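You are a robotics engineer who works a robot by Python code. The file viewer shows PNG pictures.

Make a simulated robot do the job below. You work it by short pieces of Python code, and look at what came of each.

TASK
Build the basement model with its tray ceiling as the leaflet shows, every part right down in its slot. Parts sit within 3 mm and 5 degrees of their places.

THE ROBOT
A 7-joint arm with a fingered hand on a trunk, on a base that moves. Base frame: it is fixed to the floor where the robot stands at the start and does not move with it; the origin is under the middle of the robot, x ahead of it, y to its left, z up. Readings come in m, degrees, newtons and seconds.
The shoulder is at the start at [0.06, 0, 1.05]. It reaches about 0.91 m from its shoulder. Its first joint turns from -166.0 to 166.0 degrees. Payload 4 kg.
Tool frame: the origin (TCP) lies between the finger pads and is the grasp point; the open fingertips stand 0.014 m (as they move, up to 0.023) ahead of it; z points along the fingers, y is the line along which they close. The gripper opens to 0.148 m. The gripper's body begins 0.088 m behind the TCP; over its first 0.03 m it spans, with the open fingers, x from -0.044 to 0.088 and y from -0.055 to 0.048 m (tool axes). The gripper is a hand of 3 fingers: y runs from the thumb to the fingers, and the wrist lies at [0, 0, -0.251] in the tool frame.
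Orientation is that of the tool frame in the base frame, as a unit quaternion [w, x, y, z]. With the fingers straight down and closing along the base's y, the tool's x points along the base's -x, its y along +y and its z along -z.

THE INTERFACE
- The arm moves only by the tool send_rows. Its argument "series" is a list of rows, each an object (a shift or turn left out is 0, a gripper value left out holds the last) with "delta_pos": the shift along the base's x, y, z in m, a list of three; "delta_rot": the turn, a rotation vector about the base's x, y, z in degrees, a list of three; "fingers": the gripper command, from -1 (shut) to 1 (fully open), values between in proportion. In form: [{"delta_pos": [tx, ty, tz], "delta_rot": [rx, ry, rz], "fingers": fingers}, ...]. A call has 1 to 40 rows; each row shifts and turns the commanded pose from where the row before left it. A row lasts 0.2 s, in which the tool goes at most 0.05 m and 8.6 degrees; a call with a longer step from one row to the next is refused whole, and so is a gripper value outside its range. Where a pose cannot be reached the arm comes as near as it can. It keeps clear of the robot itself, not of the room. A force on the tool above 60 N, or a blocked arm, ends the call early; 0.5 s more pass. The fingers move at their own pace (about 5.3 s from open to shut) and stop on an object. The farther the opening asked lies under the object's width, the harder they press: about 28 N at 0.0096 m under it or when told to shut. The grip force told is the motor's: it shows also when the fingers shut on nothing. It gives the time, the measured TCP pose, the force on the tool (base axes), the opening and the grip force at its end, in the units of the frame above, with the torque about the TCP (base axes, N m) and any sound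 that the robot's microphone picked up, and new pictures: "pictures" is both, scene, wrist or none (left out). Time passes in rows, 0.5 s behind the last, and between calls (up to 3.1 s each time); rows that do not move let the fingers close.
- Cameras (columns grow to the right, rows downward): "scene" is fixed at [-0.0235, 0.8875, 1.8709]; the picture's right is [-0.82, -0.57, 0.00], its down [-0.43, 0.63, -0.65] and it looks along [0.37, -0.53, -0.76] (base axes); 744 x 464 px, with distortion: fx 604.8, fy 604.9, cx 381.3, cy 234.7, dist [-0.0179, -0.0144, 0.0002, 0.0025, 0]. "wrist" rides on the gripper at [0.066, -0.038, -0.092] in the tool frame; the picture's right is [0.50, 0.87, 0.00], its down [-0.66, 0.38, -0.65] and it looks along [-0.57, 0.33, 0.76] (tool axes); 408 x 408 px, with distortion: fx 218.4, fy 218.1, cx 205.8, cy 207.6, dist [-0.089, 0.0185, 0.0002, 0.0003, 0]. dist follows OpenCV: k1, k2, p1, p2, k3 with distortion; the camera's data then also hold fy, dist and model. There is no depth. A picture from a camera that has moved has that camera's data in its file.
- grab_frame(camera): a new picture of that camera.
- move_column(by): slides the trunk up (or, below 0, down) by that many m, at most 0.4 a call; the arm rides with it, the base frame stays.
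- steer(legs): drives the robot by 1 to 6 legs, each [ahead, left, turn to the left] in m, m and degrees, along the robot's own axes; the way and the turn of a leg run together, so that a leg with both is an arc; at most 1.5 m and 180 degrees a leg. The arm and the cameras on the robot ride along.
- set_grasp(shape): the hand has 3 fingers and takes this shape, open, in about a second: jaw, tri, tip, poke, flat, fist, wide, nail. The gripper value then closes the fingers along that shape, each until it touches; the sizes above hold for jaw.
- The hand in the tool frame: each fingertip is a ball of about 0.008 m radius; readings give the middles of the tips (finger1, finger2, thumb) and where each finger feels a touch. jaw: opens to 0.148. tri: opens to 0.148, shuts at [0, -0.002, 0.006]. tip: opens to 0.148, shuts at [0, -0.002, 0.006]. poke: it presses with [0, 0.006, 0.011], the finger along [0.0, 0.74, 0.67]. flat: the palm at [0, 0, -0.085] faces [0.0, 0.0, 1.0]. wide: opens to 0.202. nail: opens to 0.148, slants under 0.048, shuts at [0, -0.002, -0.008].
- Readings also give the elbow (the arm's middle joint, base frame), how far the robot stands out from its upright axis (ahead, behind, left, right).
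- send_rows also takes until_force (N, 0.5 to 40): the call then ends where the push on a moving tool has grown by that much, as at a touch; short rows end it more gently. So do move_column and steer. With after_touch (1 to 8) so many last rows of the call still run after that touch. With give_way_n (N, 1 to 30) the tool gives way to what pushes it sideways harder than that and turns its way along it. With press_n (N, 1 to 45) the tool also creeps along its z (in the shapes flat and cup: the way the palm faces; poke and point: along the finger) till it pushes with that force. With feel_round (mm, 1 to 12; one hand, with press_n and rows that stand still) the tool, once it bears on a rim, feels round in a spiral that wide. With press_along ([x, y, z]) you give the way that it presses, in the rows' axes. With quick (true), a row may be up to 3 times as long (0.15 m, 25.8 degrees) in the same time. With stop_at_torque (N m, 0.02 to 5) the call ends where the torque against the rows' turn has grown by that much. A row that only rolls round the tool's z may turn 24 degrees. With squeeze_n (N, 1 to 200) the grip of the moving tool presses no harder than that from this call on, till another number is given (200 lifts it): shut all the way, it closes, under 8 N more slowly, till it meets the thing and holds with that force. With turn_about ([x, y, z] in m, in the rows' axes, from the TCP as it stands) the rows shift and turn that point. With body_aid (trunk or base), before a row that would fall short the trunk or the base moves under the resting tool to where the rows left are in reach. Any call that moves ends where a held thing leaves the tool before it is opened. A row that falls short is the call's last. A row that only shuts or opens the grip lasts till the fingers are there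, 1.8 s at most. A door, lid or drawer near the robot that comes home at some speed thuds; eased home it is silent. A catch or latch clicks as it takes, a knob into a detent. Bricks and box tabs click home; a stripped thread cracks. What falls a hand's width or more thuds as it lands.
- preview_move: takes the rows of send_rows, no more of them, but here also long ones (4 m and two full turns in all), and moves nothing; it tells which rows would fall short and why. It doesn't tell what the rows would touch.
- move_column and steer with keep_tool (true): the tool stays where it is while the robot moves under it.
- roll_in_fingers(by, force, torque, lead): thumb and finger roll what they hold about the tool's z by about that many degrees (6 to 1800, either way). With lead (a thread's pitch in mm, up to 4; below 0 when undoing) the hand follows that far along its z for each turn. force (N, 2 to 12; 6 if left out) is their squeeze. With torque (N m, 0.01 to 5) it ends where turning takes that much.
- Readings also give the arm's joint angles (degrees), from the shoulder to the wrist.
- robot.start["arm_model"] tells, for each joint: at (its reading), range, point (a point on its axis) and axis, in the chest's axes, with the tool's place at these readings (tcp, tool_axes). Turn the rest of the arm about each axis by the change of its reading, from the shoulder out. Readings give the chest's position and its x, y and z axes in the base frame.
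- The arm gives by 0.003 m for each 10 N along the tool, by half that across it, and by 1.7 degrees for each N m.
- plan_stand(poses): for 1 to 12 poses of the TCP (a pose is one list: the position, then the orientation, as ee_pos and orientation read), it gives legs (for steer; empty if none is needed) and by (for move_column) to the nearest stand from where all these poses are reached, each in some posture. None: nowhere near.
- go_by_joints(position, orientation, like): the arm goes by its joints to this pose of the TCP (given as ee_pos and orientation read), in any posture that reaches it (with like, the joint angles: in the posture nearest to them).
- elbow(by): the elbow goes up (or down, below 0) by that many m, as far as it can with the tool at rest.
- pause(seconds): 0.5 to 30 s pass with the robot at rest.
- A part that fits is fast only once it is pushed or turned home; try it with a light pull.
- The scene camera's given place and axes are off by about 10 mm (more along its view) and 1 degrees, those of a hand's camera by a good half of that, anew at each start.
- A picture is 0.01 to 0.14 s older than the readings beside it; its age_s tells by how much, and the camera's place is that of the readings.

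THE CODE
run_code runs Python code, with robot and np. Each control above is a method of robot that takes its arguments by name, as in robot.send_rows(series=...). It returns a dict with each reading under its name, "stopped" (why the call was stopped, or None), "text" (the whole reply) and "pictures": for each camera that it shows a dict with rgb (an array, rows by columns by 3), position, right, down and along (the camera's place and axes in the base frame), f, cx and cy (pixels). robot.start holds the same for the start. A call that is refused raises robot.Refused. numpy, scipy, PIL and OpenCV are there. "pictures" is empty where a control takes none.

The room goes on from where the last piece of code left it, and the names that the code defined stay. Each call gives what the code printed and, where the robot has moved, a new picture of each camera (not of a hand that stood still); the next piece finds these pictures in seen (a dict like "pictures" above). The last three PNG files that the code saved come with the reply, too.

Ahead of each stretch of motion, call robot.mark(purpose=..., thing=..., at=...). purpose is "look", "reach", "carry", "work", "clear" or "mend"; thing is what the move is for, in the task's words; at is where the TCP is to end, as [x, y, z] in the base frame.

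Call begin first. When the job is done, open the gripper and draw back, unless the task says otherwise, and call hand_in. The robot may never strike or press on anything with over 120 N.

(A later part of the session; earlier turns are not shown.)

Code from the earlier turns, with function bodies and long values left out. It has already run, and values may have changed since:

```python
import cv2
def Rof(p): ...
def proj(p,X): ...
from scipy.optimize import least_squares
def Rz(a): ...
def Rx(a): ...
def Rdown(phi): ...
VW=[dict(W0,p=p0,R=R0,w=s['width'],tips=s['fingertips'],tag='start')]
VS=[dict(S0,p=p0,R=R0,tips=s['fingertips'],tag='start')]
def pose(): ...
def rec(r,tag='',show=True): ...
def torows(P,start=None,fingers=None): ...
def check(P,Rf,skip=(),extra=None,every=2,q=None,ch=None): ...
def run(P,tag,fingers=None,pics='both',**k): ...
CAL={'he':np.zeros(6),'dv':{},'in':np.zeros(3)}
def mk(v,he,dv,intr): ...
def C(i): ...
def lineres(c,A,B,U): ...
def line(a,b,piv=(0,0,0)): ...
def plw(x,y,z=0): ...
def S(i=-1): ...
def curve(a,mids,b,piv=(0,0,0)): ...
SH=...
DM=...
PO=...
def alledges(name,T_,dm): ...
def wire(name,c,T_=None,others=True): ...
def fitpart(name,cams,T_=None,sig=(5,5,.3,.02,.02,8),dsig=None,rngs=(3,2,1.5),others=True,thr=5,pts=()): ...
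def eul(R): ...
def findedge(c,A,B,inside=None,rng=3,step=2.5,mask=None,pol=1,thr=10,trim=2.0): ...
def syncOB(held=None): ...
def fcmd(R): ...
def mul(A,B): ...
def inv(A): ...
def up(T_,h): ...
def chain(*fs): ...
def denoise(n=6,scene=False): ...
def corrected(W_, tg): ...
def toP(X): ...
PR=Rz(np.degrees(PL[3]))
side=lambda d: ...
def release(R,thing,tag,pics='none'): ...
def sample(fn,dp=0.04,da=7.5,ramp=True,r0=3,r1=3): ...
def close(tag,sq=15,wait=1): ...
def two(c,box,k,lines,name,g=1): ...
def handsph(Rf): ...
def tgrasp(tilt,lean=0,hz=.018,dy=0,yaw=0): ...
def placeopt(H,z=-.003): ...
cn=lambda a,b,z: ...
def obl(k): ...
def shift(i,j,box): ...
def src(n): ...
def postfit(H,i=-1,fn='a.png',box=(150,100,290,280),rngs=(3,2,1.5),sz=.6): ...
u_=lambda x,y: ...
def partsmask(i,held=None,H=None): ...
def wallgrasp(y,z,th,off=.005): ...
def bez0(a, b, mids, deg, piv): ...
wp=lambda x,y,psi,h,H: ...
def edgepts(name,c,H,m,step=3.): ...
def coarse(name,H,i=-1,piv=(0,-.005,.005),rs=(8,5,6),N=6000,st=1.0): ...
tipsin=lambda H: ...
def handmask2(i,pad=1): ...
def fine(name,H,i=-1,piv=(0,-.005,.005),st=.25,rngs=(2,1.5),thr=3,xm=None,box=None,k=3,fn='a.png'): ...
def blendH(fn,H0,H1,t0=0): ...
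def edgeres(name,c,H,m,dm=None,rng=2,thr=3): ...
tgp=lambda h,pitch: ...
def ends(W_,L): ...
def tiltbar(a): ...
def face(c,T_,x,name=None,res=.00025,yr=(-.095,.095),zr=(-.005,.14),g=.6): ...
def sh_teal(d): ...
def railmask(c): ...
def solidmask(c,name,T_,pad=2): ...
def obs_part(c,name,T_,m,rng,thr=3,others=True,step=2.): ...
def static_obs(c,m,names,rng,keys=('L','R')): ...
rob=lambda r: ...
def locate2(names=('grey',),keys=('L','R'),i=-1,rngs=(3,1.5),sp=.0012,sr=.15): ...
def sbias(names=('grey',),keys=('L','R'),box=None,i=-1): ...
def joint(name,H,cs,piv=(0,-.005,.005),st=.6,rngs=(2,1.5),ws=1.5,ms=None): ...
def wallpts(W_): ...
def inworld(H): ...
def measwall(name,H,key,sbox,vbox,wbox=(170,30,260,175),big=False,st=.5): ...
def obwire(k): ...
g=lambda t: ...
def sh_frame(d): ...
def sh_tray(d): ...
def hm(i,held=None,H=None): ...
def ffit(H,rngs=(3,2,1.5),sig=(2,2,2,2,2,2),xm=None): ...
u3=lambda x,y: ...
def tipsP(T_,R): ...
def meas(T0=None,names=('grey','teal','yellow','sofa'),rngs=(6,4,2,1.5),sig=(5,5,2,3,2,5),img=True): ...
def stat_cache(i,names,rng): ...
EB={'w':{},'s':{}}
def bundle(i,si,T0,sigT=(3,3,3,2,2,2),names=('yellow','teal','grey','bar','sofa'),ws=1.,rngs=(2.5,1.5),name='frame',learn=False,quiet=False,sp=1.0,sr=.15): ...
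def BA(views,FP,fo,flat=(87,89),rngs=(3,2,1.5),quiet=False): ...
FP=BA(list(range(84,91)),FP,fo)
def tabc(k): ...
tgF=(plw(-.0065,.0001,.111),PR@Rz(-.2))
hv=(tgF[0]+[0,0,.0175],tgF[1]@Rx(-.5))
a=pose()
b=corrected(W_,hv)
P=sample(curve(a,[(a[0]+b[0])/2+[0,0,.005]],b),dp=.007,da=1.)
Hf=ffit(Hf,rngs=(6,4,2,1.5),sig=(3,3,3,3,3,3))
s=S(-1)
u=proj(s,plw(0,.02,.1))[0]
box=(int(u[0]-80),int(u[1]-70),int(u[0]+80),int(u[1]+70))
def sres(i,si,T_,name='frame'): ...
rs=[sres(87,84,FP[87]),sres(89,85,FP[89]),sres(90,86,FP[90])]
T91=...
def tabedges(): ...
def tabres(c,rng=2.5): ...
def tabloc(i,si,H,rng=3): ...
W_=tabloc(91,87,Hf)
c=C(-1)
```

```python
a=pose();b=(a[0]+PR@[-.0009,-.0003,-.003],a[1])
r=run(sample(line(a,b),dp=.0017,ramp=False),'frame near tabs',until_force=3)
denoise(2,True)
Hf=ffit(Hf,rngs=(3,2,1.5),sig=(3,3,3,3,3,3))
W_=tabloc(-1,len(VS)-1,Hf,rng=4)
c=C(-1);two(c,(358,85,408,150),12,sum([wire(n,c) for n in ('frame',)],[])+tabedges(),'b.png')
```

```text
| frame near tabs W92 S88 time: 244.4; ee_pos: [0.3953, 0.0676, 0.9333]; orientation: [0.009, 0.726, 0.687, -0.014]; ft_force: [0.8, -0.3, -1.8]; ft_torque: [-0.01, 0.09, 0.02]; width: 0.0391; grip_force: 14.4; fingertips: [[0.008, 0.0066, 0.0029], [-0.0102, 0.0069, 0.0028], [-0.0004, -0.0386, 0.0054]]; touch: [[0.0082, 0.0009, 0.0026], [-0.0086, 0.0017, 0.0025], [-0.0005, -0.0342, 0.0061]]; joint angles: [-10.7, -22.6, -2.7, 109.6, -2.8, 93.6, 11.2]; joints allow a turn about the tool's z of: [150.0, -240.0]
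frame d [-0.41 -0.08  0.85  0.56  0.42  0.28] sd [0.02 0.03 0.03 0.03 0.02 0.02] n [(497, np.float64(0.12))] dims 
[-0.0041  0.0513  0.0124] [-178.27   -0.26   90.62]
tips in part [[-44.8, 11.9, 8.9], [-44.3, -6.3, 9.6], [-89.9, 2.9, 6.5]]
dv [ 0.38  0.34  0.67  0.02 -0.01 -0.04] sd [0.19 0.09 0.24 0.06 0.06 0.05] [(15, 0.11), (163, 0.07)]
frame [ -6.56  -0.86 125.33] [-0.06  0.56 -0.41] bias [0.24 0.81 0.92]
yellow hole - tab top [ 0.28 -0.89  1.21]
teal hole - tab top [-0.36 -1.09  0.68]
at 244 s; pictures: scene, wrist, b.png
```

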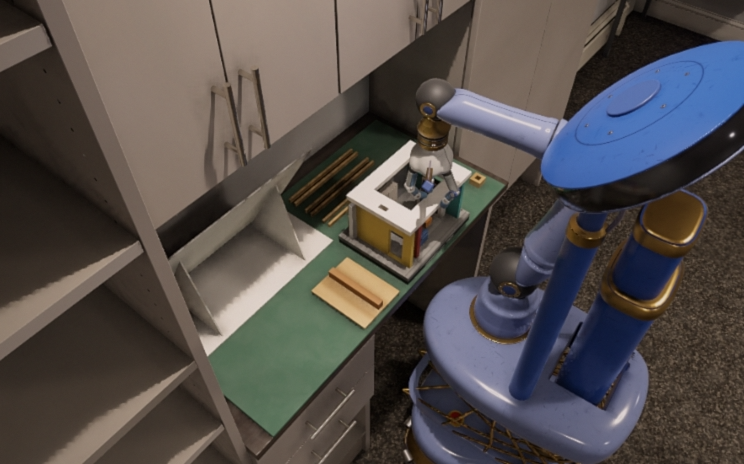

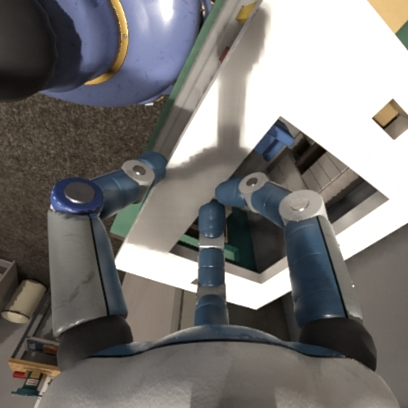

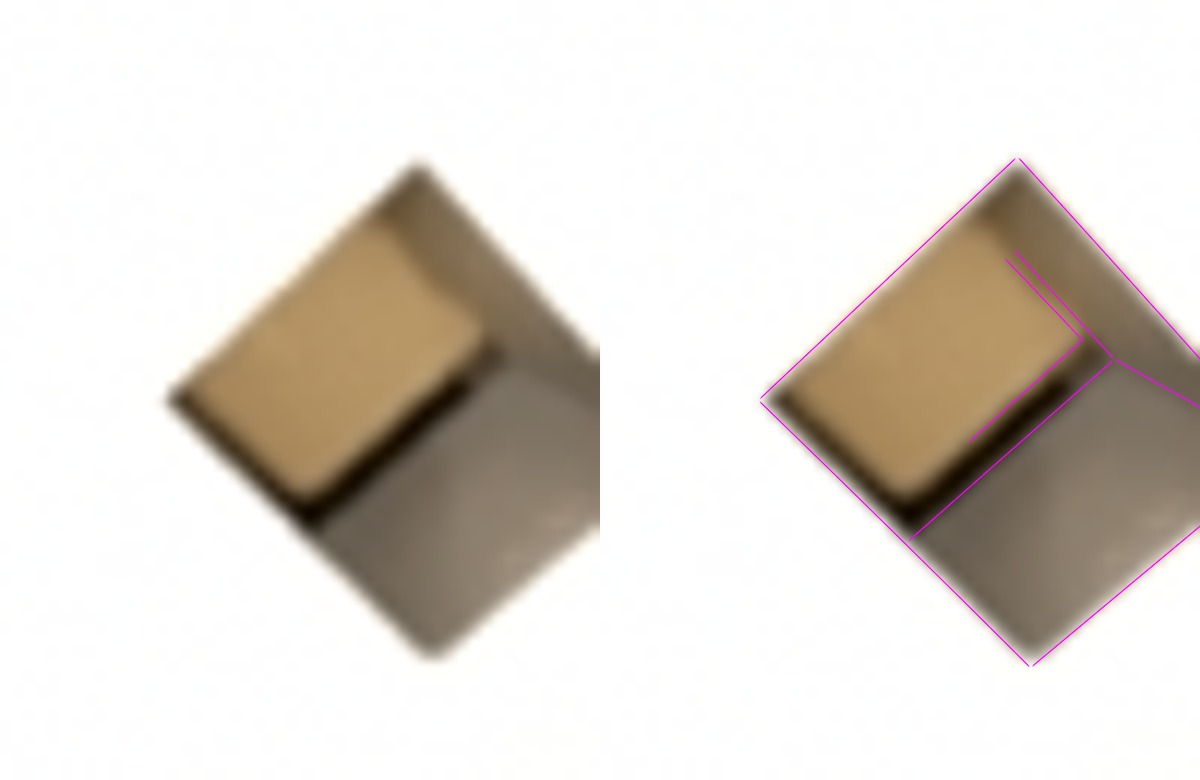

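```python
tg1=(W_[0]+PR@[.0003,.0009,0],Rz(.15)@W_[1])
b=corrected(W_,tg1)
P=[b,up(b,-.0005),up(b,-.002),up(b,-.0035),up(b,-.005)]
r=run(P,'frame onto tabs',until_force=3)
denoise(2,True)
Hf=ffit(Hf,rngs=(6,4,2,1.5),sig=(3,3,3,3,3,3))
W_=PO['frame']=inworld(Hf);print(toP(W_[0])*1e3,eul(PR.T@W_[1]))
c=C(-1);two(c,(358,85,408,150),12,sum([wire(n,c) for n in ('frame',)],[])+tabedges(),'b.png')
```

```text
| frame onto tabs W93 S89 time: 245.9; ee_pos: [0.3963, 0.0686, 0.9277]; orientation: [0.008, 0.726, 0.688, -0.013]; ft_force: [0.0, -0.5, -1.2]; ft_torque: [0.01, 0.06, 0.01]; width: 0.0395; grip_force: 13.5; fingertips: [[0.0081, 0.0057, 0.0035], [-0.0112, 0.0056, 0.0029], [-0.0004, -0.0386, 0.0054]]; touch: [[0.0079, 0.001, 0.0034], [-0.0086, 0.0006, 0.0033], [0.0005, -0.0344, 0.006]]; joint angles: [-10.8, -22.5, -2.6, 110.5, -2.7, 92.6, 11.3]; joints allow a turn about the tool's z of: [150.0, -240.0]
frame d [ 0.2  -0.22 -0.47 -0.48  2.16  0.07] sd [0.02 0.03 0.03 0.03 0.02 0.02] n [(474, np.float64(0.12))] dims 
[-0.0039  0.051   0.0119] [-176.11    0.19   90.69]
tips in part [[-45.5, 12.0, 7.8], [-45.3, -7.2, 9.7], [-89.7, 2.8, 6.6]]
[ -5.6462   0.421  119.0447] [ 2.14  0.11 -0.42]
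at 246 s; pictures: scene, wrist, b.png
```

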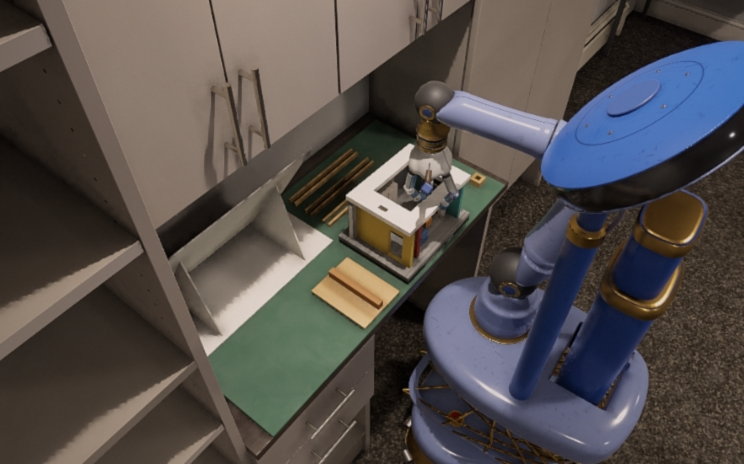

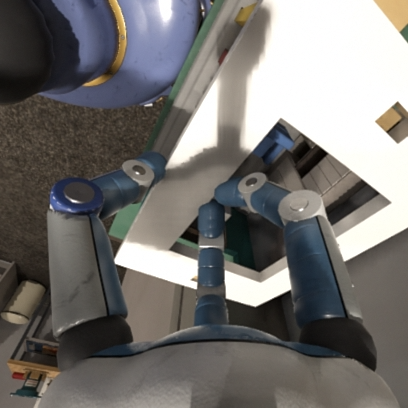

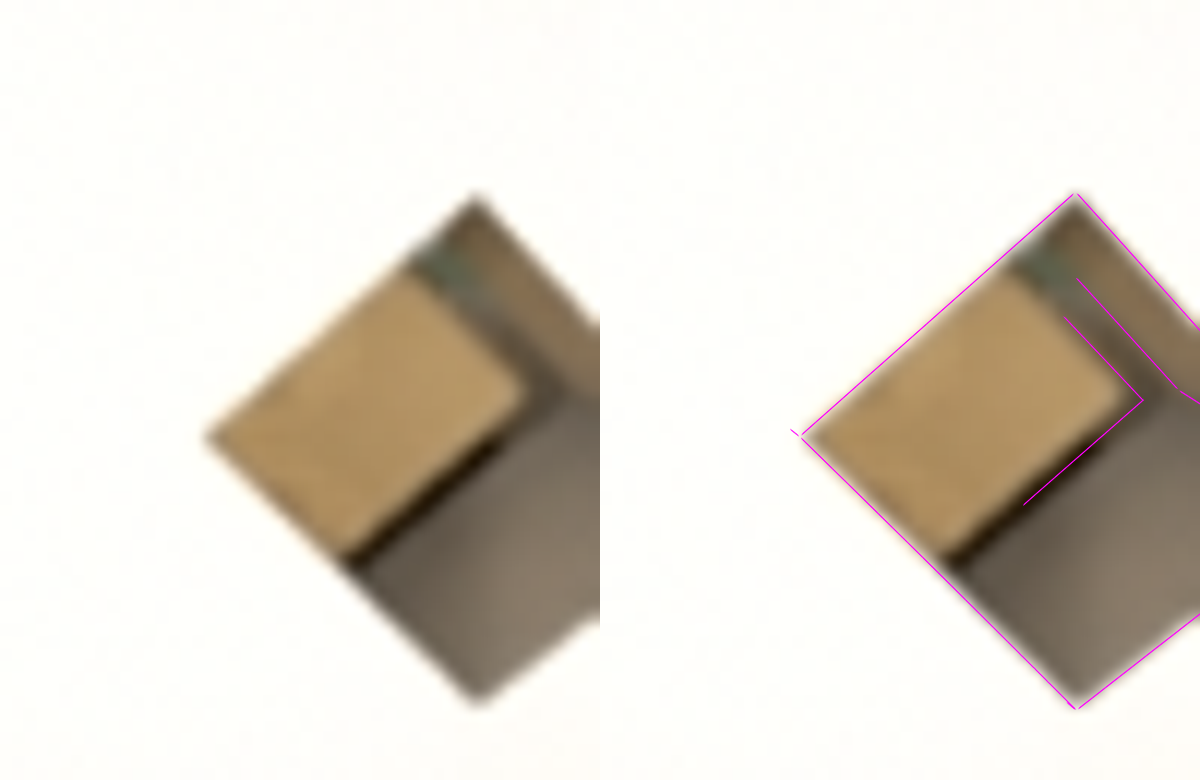

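```python
W_=tabloc(-1,len(VS)-1,Hf,rng=3)
c=C(-1);two(c,(358,85,408,150),12,sum([wire(n,c) for n in ('frame',)],[])+tabedges(),'b.png')
s=S(-1);u=proj(s,plw(0,.02,.1))[0];box=(int(u[0]-80),int(u[1]-70),int(u[0]+80),int(u[1]+70))
two(s,box,5,sum([wire(n,s) for n in ('frame','yellow','teal','grey','post')],[]),'a.png')
print(DM['frame']*1e3)
```

```text
dv [-0.3   0.16  1.13  0.03 -0.02 -0.05] sd [0.19 0.08 0.23 0.06 0.06 0.05] [(16, 0.07), (162, 0.07)]
frame [ -5.96   0.52 120.19] [ 2.17  0.09 -0.48] bias [0.11 0.92 0.9 ]
yellow hole - tab top [ 1.    0.42 -0.25]
teal hole - tab top [ 0.13  0.36 -8.15]
[169.1549 228.907   11.2447  99.6056 129.486   94.5762  21.5487  11.6425
   0.       0.    ]
at 246 s; pictures: b.png, a.png
```

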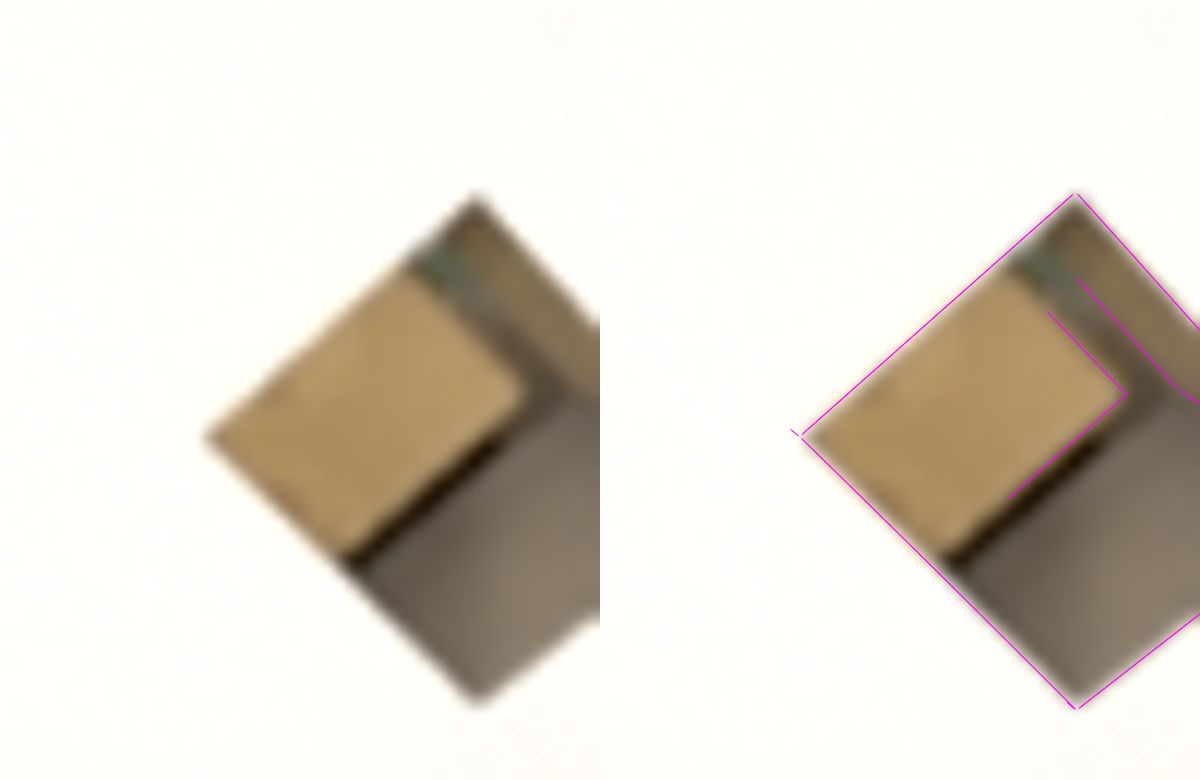

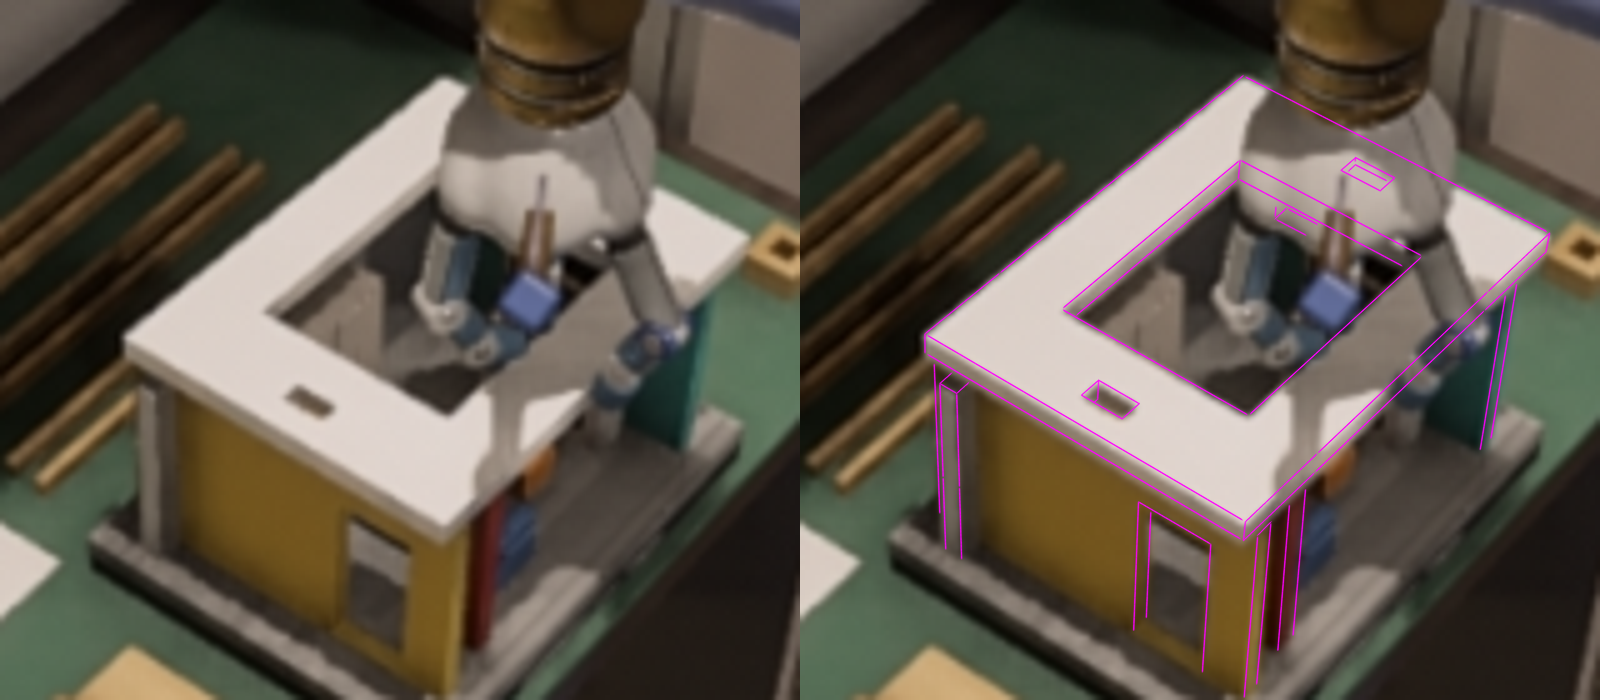

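```python
def about(W_,piv,Rp,d):
    Rw=PR@Rp@PR.T;return piv+Rw@(W_[0]-piv)+PR@np.array(d),Rw@W_[1]
hr=W_[0]+W_[1]@[0,-.0946,0]
Ts=[about(W_,hr,Rz(.12)@Rx(.25),[0,-.0002,0]),about(W_,hr,Rz(.3)@Rx(.25),[-.0001,-.0005,0])]+[about(W_,hr,Rz(.3)@Rx(a_),[-.0001,-.0005,0]) for a_ in(0,-.4,-.8,-1.2)]
r=run([corrected(W_,t) for t in Ts],'left end down',until_force=3)
denoise(2,True)
Hf=ffit(Hf,rngs=(6,4,2,1.5),sig=(3,3,3,3,3,3))
W_=tabloc(-1,len(VS)-1,Hf,rng=3)
c=C(-1);two(c,(358,85,408,150),12,sum([wire(n,c) for n in ('frame',)],[])+tabedges(),'b.png')
```

```text
| left end down W94 S90 time: 247.5; ee_pos: [0.3964, 0.0685, 0.926]; orientation: [0.016, 0.723, 0.691, -0.022]; ft_force: [-1.3, 0.0, -1.6]; ft_torque: [-0.01, 0.12, -0.01]; width: 0.0395; grip_force: 13.7; fingertips: [[0.0081, 0.0057, 0.0035], [-0.0097, 0.0064, 0.0027], [-0.0004, -0.0386, 0.0054]]; touch: [[0.0073, 0.0004, 0.003], [-0.0086, 0.0007, 0.0032], [0.0006, -0.0339, 0.0058]]; joint angles: [-10.8, -22.4, -1.7, 110.9, -3.7, 92.4, 11.8]; joints allow a turn about the tool's z of: [150.0, -240.0]
frame d [-0.55  0.01  0.22  0.26 -2.8   0.15] sd [0.02 0.03 0.03 0.03 0.02 0.02] n [(486, np.float64(0.1))] dims 
[-0.0044  0.051   0.0121] [-178.91   -0.02   90.84]
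tips in part [[-45.5, 12.0, 8.4], [-44.6, -5.8, 9.5], [-89.7, 2.8, 6.6]]
dv [-0.86  0.23  1.23  0.03 -0.02 -0.05] sd [0.32 0.39 0.47 0.06 0.06 0.06] [(3, 0.19), (162, 0.1)]
frame [ -7.01  -0.21 118.58] [-2.03  0.38 -0.16] bias [-1.07  0.72  1.17]
yellow hole - tab top [-0.59 -0.29 -8.79]
teal hole - tab top [-0.38 -0.37 -2.81]
at 248 s; pictures: scene, wrist, b.png
```

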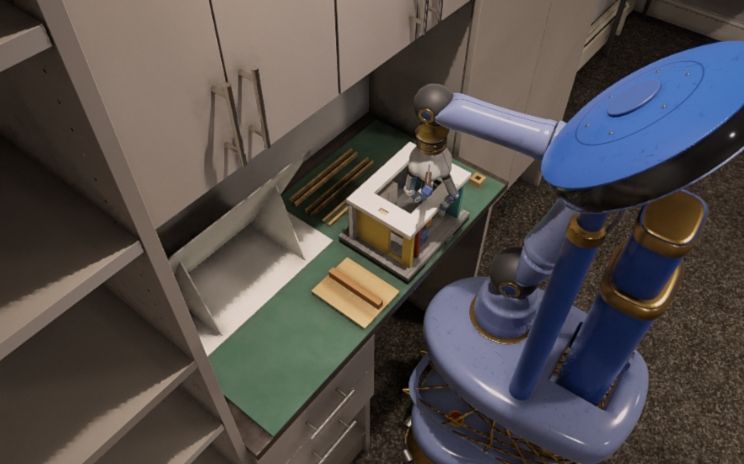

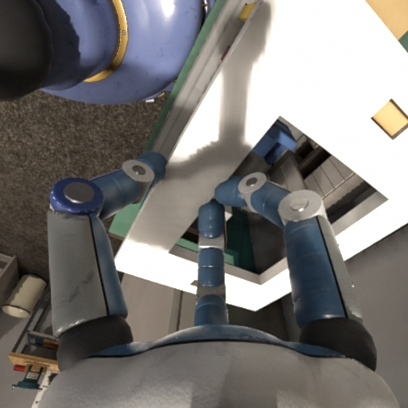

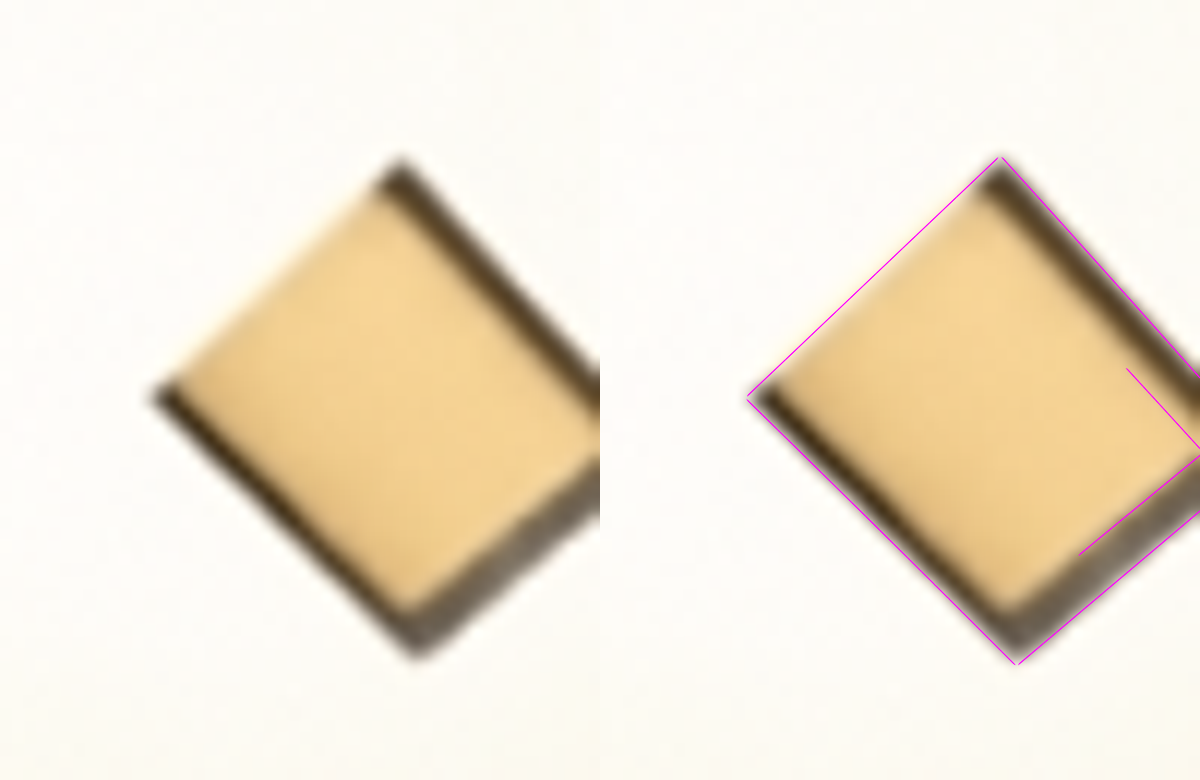

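```python
b=corrected(W_,(plw(-.0068,0,.111),PR@Rz(-.2)))
P=sample(line(pose(),b),dp=.002,da=.6,ramp=False)+[up(b,-.0007)]
r=run(P,'seat frame',until_force=3)
denoise(2,True)
Hf=ffit(Hf,rngs=(6,4,2,1.5),sig=(3,3,3,3,3,3))
W_=PO['frame']=inworld(Hf);print(toP(W_[0])*1e3,eul(PR.T@W_[1]));print(sres(len(VW)-1,len(VS)-1,tgF))
s=S(-1);u=proj(s,plw(0,.02,.1))[0];box=(int(u[0]-80),int(u[1]-70),int(u[0]+80),int(u[1]+70))
PO['frame']=tgF
two(s,box,5,sum([wire(n,s) for n in ('frame','yellow','teal','grey','post')],[]),'a.png')
```

```text
| seat frame W95 S91 time: 249.1; ee_pos: [0.396, 0.069, 0.9188]; orientation: [0.007, 0.724, 0.69, -0.006]; ft_force: [0.6, 0.1, -0.8]; ft_torque: [0.04, 0.1, 0.02]; width: 0.0395; grip_force: 14.0; fingertips: [[0.0081, 0.0057, 0.0035], [-0.0097, 0.0064, 0.0027], [-0.0004, -0.0386, 0.0054]]; touch: [[0.0085, 0.0008, 0.0039], [-0.0087, 0.001, 0.0036], [-0.0003, -0.0339, 0.0057]]; joint angles: [-10.8, -23.2, -3.0, 112.5, -2.3, 90.8, 10.7]; joints allow a turn about the tool's z of: [140.0, -240.0]; stopped in row 5: the force on the tool changed by as much as was asked; the commanded pose now lies on the row's line, as far along as the tool got
frame d [-0.12 -0.07 -0.22 -0.03 -0.24  0.07] sd [0.02 0.03 0.03 0.03 0.02 0.02] n [(484, np.float64(0.14))] dims 
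[-0.0045  0.051   0.0119] [-179.16    0.01   90.91]
tips in part [[-45.5, 12.0, 8.2], [-44.5, -5.7, 9.3], [-89.6, 2.8, 6.5]]
[ -6.2513   0.3299 111.2597] [-0.19 -0.1  -0.29]
{5: -0.53, 7: -0.47, 16: -0.05, 17: -0.31, 19: -0.05, 37: -0.34, 73: -0.55, 86: -0.65, 87: -0.72}
at 249 s; pictures: scene, wrist, a.png
```

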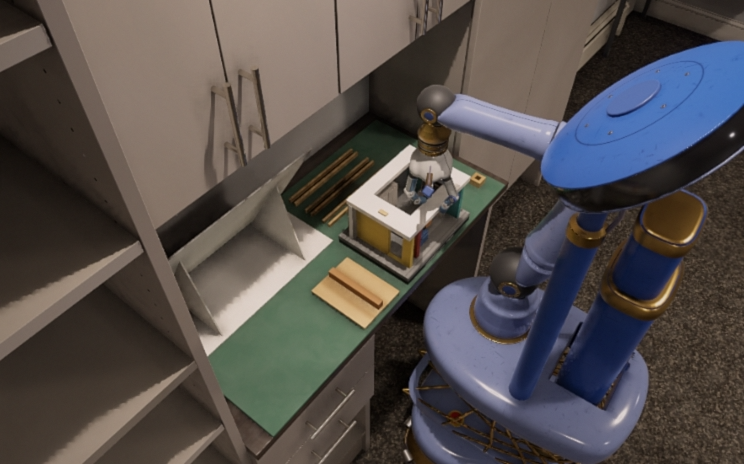

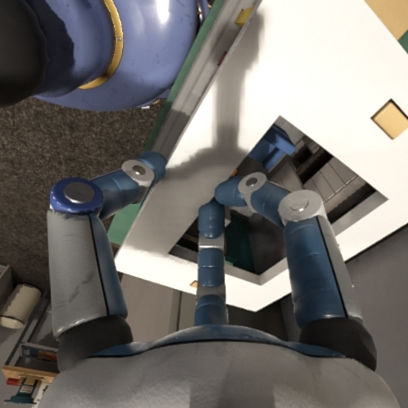

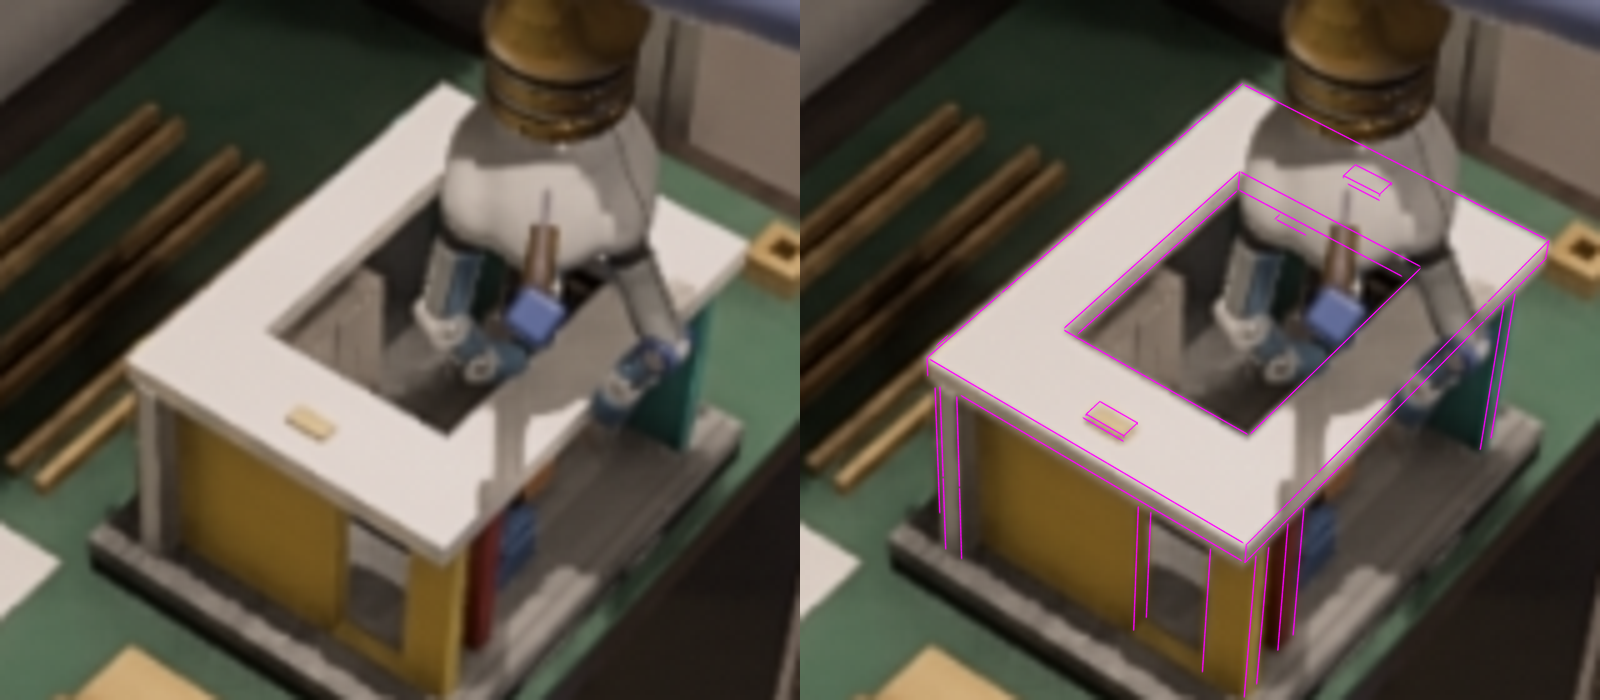

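```python
PO['frame']=tgF;syncOB()
Tt=PO['tray'];print(eul(PR.T@Tt[1]),SH['tray'](DM['tray']))
Rt_=.028
Rg=Tt[1]@Rdown(180)
# beam mid-plane between thumb and fingers; tips 9.5 mm under the beam's top
GT=(Tt[0]+Tt[1]@[0,0,.0205]-Rg@[0,-.0072,.006],Rg)
a=pose();a1=(a[0]+PR@[-.0065,0,0],a[1]);HvT=up(GT,.022)
a2=up(a1,.018)
f0=curve(a2,[a2[0]+[0,0,.04],HvT[0]*[1,1,0]+[0,0,a2[0][2]+.04]+PR@[-.02,-.03,0],HvT[0]*[1,1,0]+[0,0,a2[0][2]+.0]],HvT)
l=line(a2,HvT);sm=lambda t:(lambda u:u*u*(3-2*u))(min(max((t-.05)/.8,0),1))
f1=lambda t:(f0(t)[0],l(sm(t))[1])
ff=lambda t:line(a1,a2)(t/.1) if t<.1 else f1((t-.1)/.9)
P=sample(ff,dp=.025,da=7,r0=4)
q=check(P,.04,every=1);check([GT],Rt_,q=q)
print(robot.preview_move(series=torows(P+[GT]))['text'])
```

```text
[ 0.   -0.   -0.58] [array([[-0.0749, -0.0599,  0.0055],
       [ 0.0749,  0.0599,  0.0087]]), array([[-0.0698, -0.0078,  0.0087],
       [ 0.0698,  0.0078,  0.0282]]), array([[-0.0635, -0.0485,  0.    ],
       [ 0.0635,  0.0485,  0.0055]])]
0 [0.39  0.069 0.925] [-11. -24.  -3. 112.  -2.  92.  11.] 0.0 [(0.0039, 'tip', 'frame#0'), (0.014, 'tip', 'frame#6'), (0.0143, 'fing', 'frame#6')]
1 [0.39  0.069 0.937] [-11. -24.  -3. 110.  -2.  94.  11.] 0.0 [(0.0089, 'tip', 'frame#0'), (0.0205, 'tip', 'frame#6'), (0.025, 'fing', 'frame#6')]
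2 [0.391 0.08  0.951] [-11. -23.  -2. 107.  -2.  96.  11.] 0.0 [(0.0206, 'tip', 'frame#0'), (0.0218, 'tip', 'frame#6'), (0.0359, 'fing', 'frame#6')]
3 [0.395 0.102 0.959] [-14. -21.   0. 104.  -1.  97.   9.] 0.0 [(0.0256, 'tip', 'frame#6'), (0.0273, 'tip', 'frame#0'), (0.0288, 'tip', 'frame#8')]
4 [0.398 0.121 0.962] [-16. -20.   2. 102.  -0.  97.   6.] 0.0 [(0.0287, 'tip', 'frame#8'), (0.0291, 'tip', 'frame#6'), (0.0292, 'tip', 'frame#7')]
5 [0.402 0.138 0.963] [-18. -18.   3. 101.   0.  97.   2.] 0.0 [(0.0298, 'tip', 'frame#7'), (0.0305, 'tip', 'frame#0'), (0.031, 'tip', 'frame#6')]
6 [0.405 0.154 0.963] [-20. -17.   4. 100.   0.  97.  -2.] 0.0 [(0.0304, 'tip', 'frame#6'), (0.0307, 'tip', 'frame#0'), (0.0327, 'tip', 'frame#7')]
7 [0.408 0.17  0.962] [-22. -15.   4.  99.   0.  96.  -6.] 0.0 [(0.0278, 'tip', 'yellow#3'), (0.0293, 'tip', 'frame#6'), (0.0296, 'tip', 'frame#8')]
8 [0.411 0.184 0.96 ] [-23. -14.   5.  98.   1.  96. -11.] 0.0 [(0.0268, 'tip', 'yellow#3'), (0.0273, 'tip', 'frame#8'), (0.0275, 'tip', 'frame#6')]
9 [0.414 0.198 0.957] [-25. -12.   6.  97.   1.  95. -16.] 0.0 [(0.0243, 'tip', 'frame#7'), (0.0245, 'tip', 'frame#8'), (0.0275, 'tip', 'frame#6')]
10 [0.418 0.212 0.953] [-26. -11.   6.  96.   1.  94. -21.] 0.0 [(0.0203, 'tip', 'frame#7'), (0.0236, 'tip', 'frame#8'), (0.0301, 'tip', 'frame#6')]
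11 [0.421 0.225 0.948] [-27.  -9.   7.  96.   1.  93. -26.] 0.0 [(0.0174, 'tip', 'frame#7'), (0.0258, 'tip', 'frame#8'), (0.0351, 'tip', 'frame#6')]
12 [0.424 0.238 0.941] [-28.  -8.   7.  96.   1.  92. -31.] 0.0 [(0.0191, 'tip', 'frame#7'), (0.0313, 'tip', 'frame#8'), (0.033, 'fing', 'frame#7')]
13 [0.428 0.25  0.931] [-29.  -6.   8.  96.   1.  90. -36.] 0.0 [(0.0258, 'tip', 'frame#7'), (0.0308, 'fing', 'frame#7'), (0.0393, 'tip', 'frame#8')]
14 [0.432 0.263 0.917] [-30.  -4.   8.  97.   1.  88. -42.] 0.0 [(0.0326, 'fing', 'frame#7'), (0.0336, 'tip', 'frame#7'), (0.0453, 'fing', 'frame#8')]
15 [0.436 0.274 0.896] [-31.  -3.   9.  99.   0.  84. -45.] 0.0 [(0.0326, 'fing', 'frame#7'), (0.042, 'tip', 'frame#7'), (0.0448, 'fing', 'frame#8')]
16 [0.438 0.281 0.872] [-31.  -2.   9. 102.   0.  80. -45.] 0.0 [(0.0316, 'fing', 'frame#7'), (0.0456, 'fing', 'frame#8'), (0.0482, 'fing', 'yellow#3')]
17 [0.44  0.283 0.848] [-32.  -1.   9. 105.   0.  76. -45.] 0.0 [(0.0351, 'tip', 'tray#1'), (0.0362, 'fing', 'frame#7'), (0.0497, 'fing', 'yellow#2')]
18 [0.44  0.284 0.831] [-32.  -0.   9. 107.   0.  73. -45.] 0.0 [(0.0217, 'tip', 'tray#1'), (0.034, 'tip', 'tray#0'), (0.0372, 'tip', 'tray#2')]
19 [0.44  0.284 0.823] [-32.   0.  10. 108.  -0.  71. -45.] 0.0 [(0.0161, 'tip', 'tray#1'), (0.0258, 'tip', 'tray#0'), (0.029, 'tip', 'tray#2')]
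0 [0.44  0.284 0.801] [-32.   1.  10. 111.  -0.  67. -45.] 0.0 [(0.0038, 'tip', 'tray#0'), (0.005, 'tip', 'tray#1'), (0.007, 'tip', 'tray#2')]
every row is in reach
fingertips at the last pose, as now bent (base frame): [[0.432, 0.29, 0.798], [0.449, 0.289, 0.798], [0.437, 0.245, 0.795]]
at 249 s; pictures: scene, wrist
```

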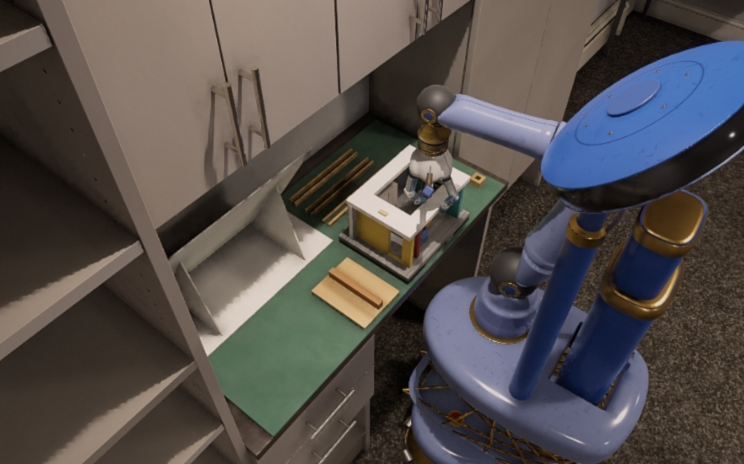

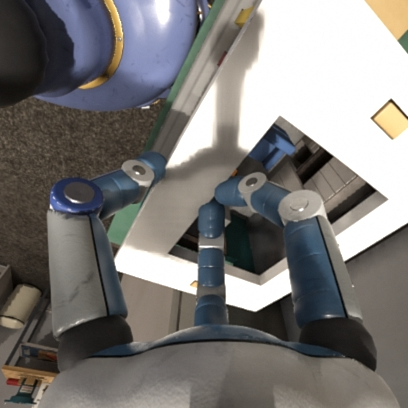

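```python
robot.mark(purpose='clear',thing='ceiling frame',at=a1[0].tolist())
rows=[{'delta_pos':(PR@[-d*1e-3,0,0]).tolist()} for d in(.6,1.5,1.8,1.3,.7,.4,.2)]
rows[0]['fingers']=float(fcmd(.041))
r=rec(robot.send_rows(series=rows,pictures='both'),'release frame')
denoise(3,True)
c=C(-1);H=ffit(mul(inv((c['pt'],c['Rt'])),tgF),rngs=(5,3,1.5));W_=inworld(H);print(toP(W_[0])*1e3,eul(PR.T@W_[1]));print(sres(len(VW)-1,len(VS)-1,tgF))
s=S(-1);two(s,box,5,sum([wire(n,s) for n in ('frame','yellow','teal','grey','post')],[]),'a.png')
```

```text
| release frame W96 S92 time: 251.6; ee_pos: [0.389, 0.0689, 0.9178]; orientation: [0.009, 0.723, 0.691, -0.005]; ft_force: [0.0, 0.1, -0.4]; ft_torque: [0.0, 0.02, 0.0]; width: 0.0656; grip_force: 0.0; fingertips: [[0.035, 0.0198, 0.0048], [-0.0345, 0.0197, 0.0064], [-0.0003, -0.0412, 0.0052]]; joint angles: [-10.7, -24.4, -2.8, 113.5, -2.3, 90.9, 10.9]; joints allow a turn about the tool's z of: [130.0, -250.0]
frame d [ 0.23 -0.99 -0.13 -0.04 -0.24 -0.22] sd [0.02 0.02 0.03 0.03 0.03 0.02] n [(510, np.float64(0.12))] dims 
[-0.0039  0.0563  0.0112] [-179.15   -0.28   90.71]
tips in part [[-37.1, 38.5, 5.6], [-36.3, -31.0, 5.1], [-97.6, 2.4, 5.5]]
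[ -7.495    0.3187 111.1158] [-0.25 -0.04  0.02]
{4: -0.79, 5: 0.11, 16: -0.47, 17: -0.74, 19: -0.46, 37: -0.28, 73: -0.55, 86: -0.68, 87: -0.71}
at 252 s; pictures: scene, wrist, a.png
```

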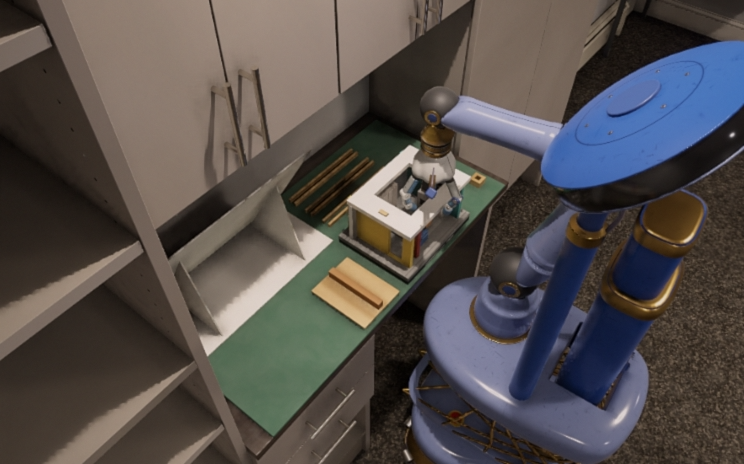

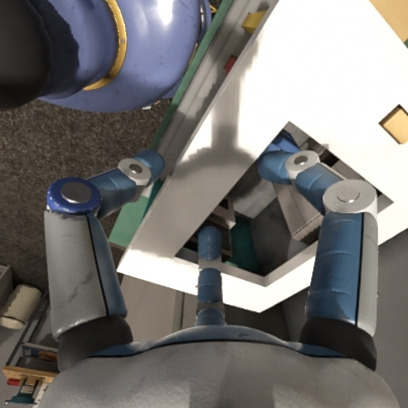

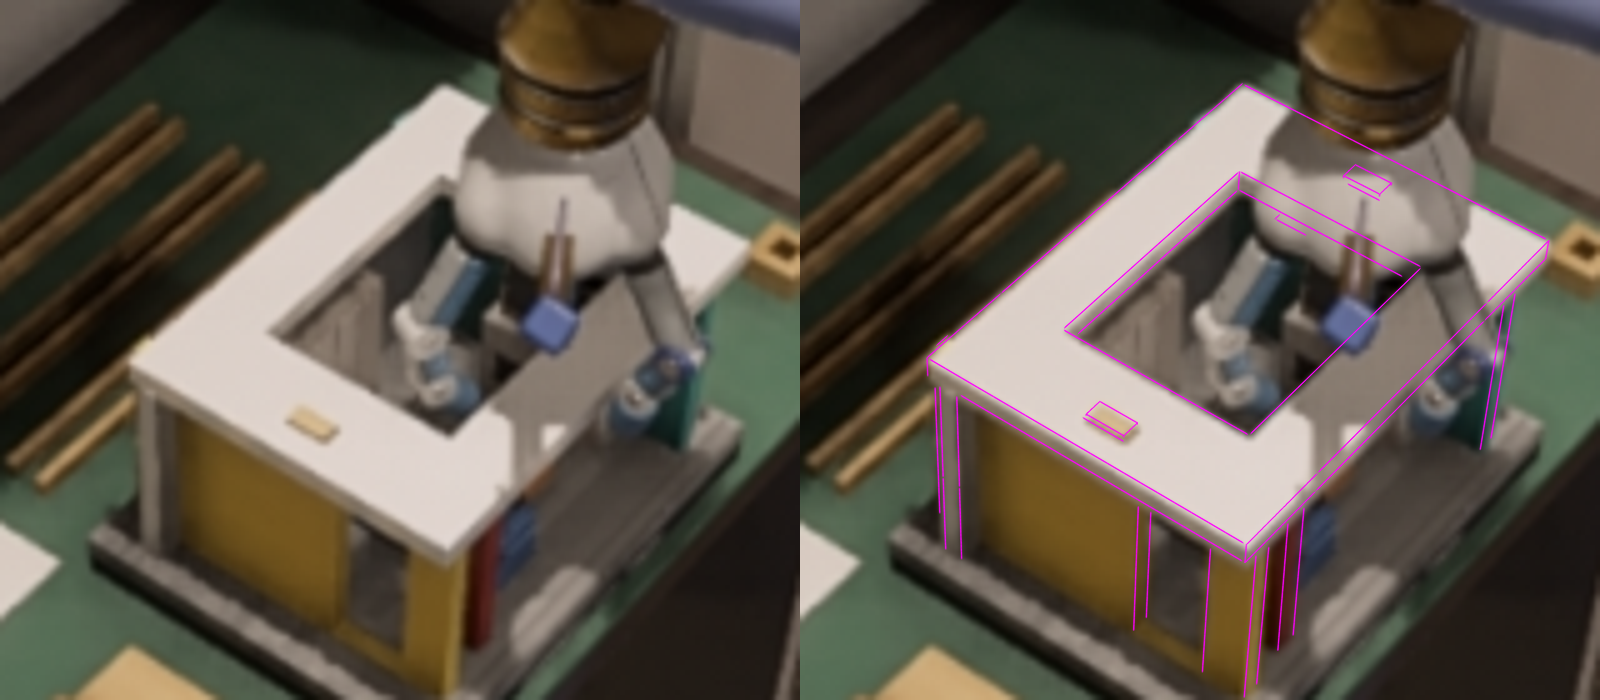

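```python
PO['frame']=(plw(-.0074,.0002,.111),PR@Rz(0));syncOB()
a1=pose();a2=up(a1,.018)
f0=curve(a2,[a2[0]+[0,0,.04],HvT[0]*[1,1,0]+[0,0,a2[0][2]+.04]+PR@[-.02,-.03,0],HvT[0]*[1,1,0]+[0,0,a2[0][2]+.0]],HvT);l=line(a2,HvT)
P=sample(ff,dp=.025,da=7,r0=4)
rows=torows(P);rows[4]['fingers']=float(fcmd(Rt_))
robot.mark(purpose='reach',thing='ceiling tray',at=GT[0].tolist())
r=rec(robot.send_rows(series=rows,pictures='both'),'over tray')
denoise(4,True)
c=C(-1)
Tt,dmt=fitpart('tray',[(c,handmask2(len(VW)-1,2))],PO['tray'],sig=(3,3,.7,.1,.1,2),rngs=(4,2,1.5))
tipsin(mul(inv((c['pt'],c['Rt'])),Tt))
two(c,(0,0,408,408),2,wire('tray',c,Tt)+sum([wire(n,c) for n in ('frame','yellow','grey')],[]),'a.png')
s=S(-1);two(s,box,5,sum([wire(n,s) for n in ('frame','yellow','teal','grey','post')],[]),'b.png')
```

```text
| over tray W97 S93 time: 256.0; ee_pos: [0.4414, 0.2833, 0.8248]; orientation: [0.0, 0.037, 0.999, -0.002]; ft_force: [0.5, 0.1, -0.5]; ft_torque: [-0.02, -0.01, 0.03]; width: 0.0401; grip_force: 0.1; fingertips: [[0.0242, 0.0127, 0.0055], [-0.0242, 0.014, 0.0069], [0.0003, -0.0282, 0.0062]]; joint angles: [-31.1, 0.2, 10.0, 108.1, -0.2, 71.9, -44.6]; joints allow a turn about the tool's z of: [210.0, -120.0]
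tray d [ 1.21  1.88 -0.67 -0.23 -0.16  0.08] sd [0.02 0.03 0.07 0.05 0.06 0.03] n [(366, np.float64(0.15))] dims 
tips in part [[-24.2, 18.0, 45.4], [24.2, 18.9, 43.8], [-0.6, -23.1, 44.6]]
at 256 s; pictures: scene, wrist, a.png, b.png
```

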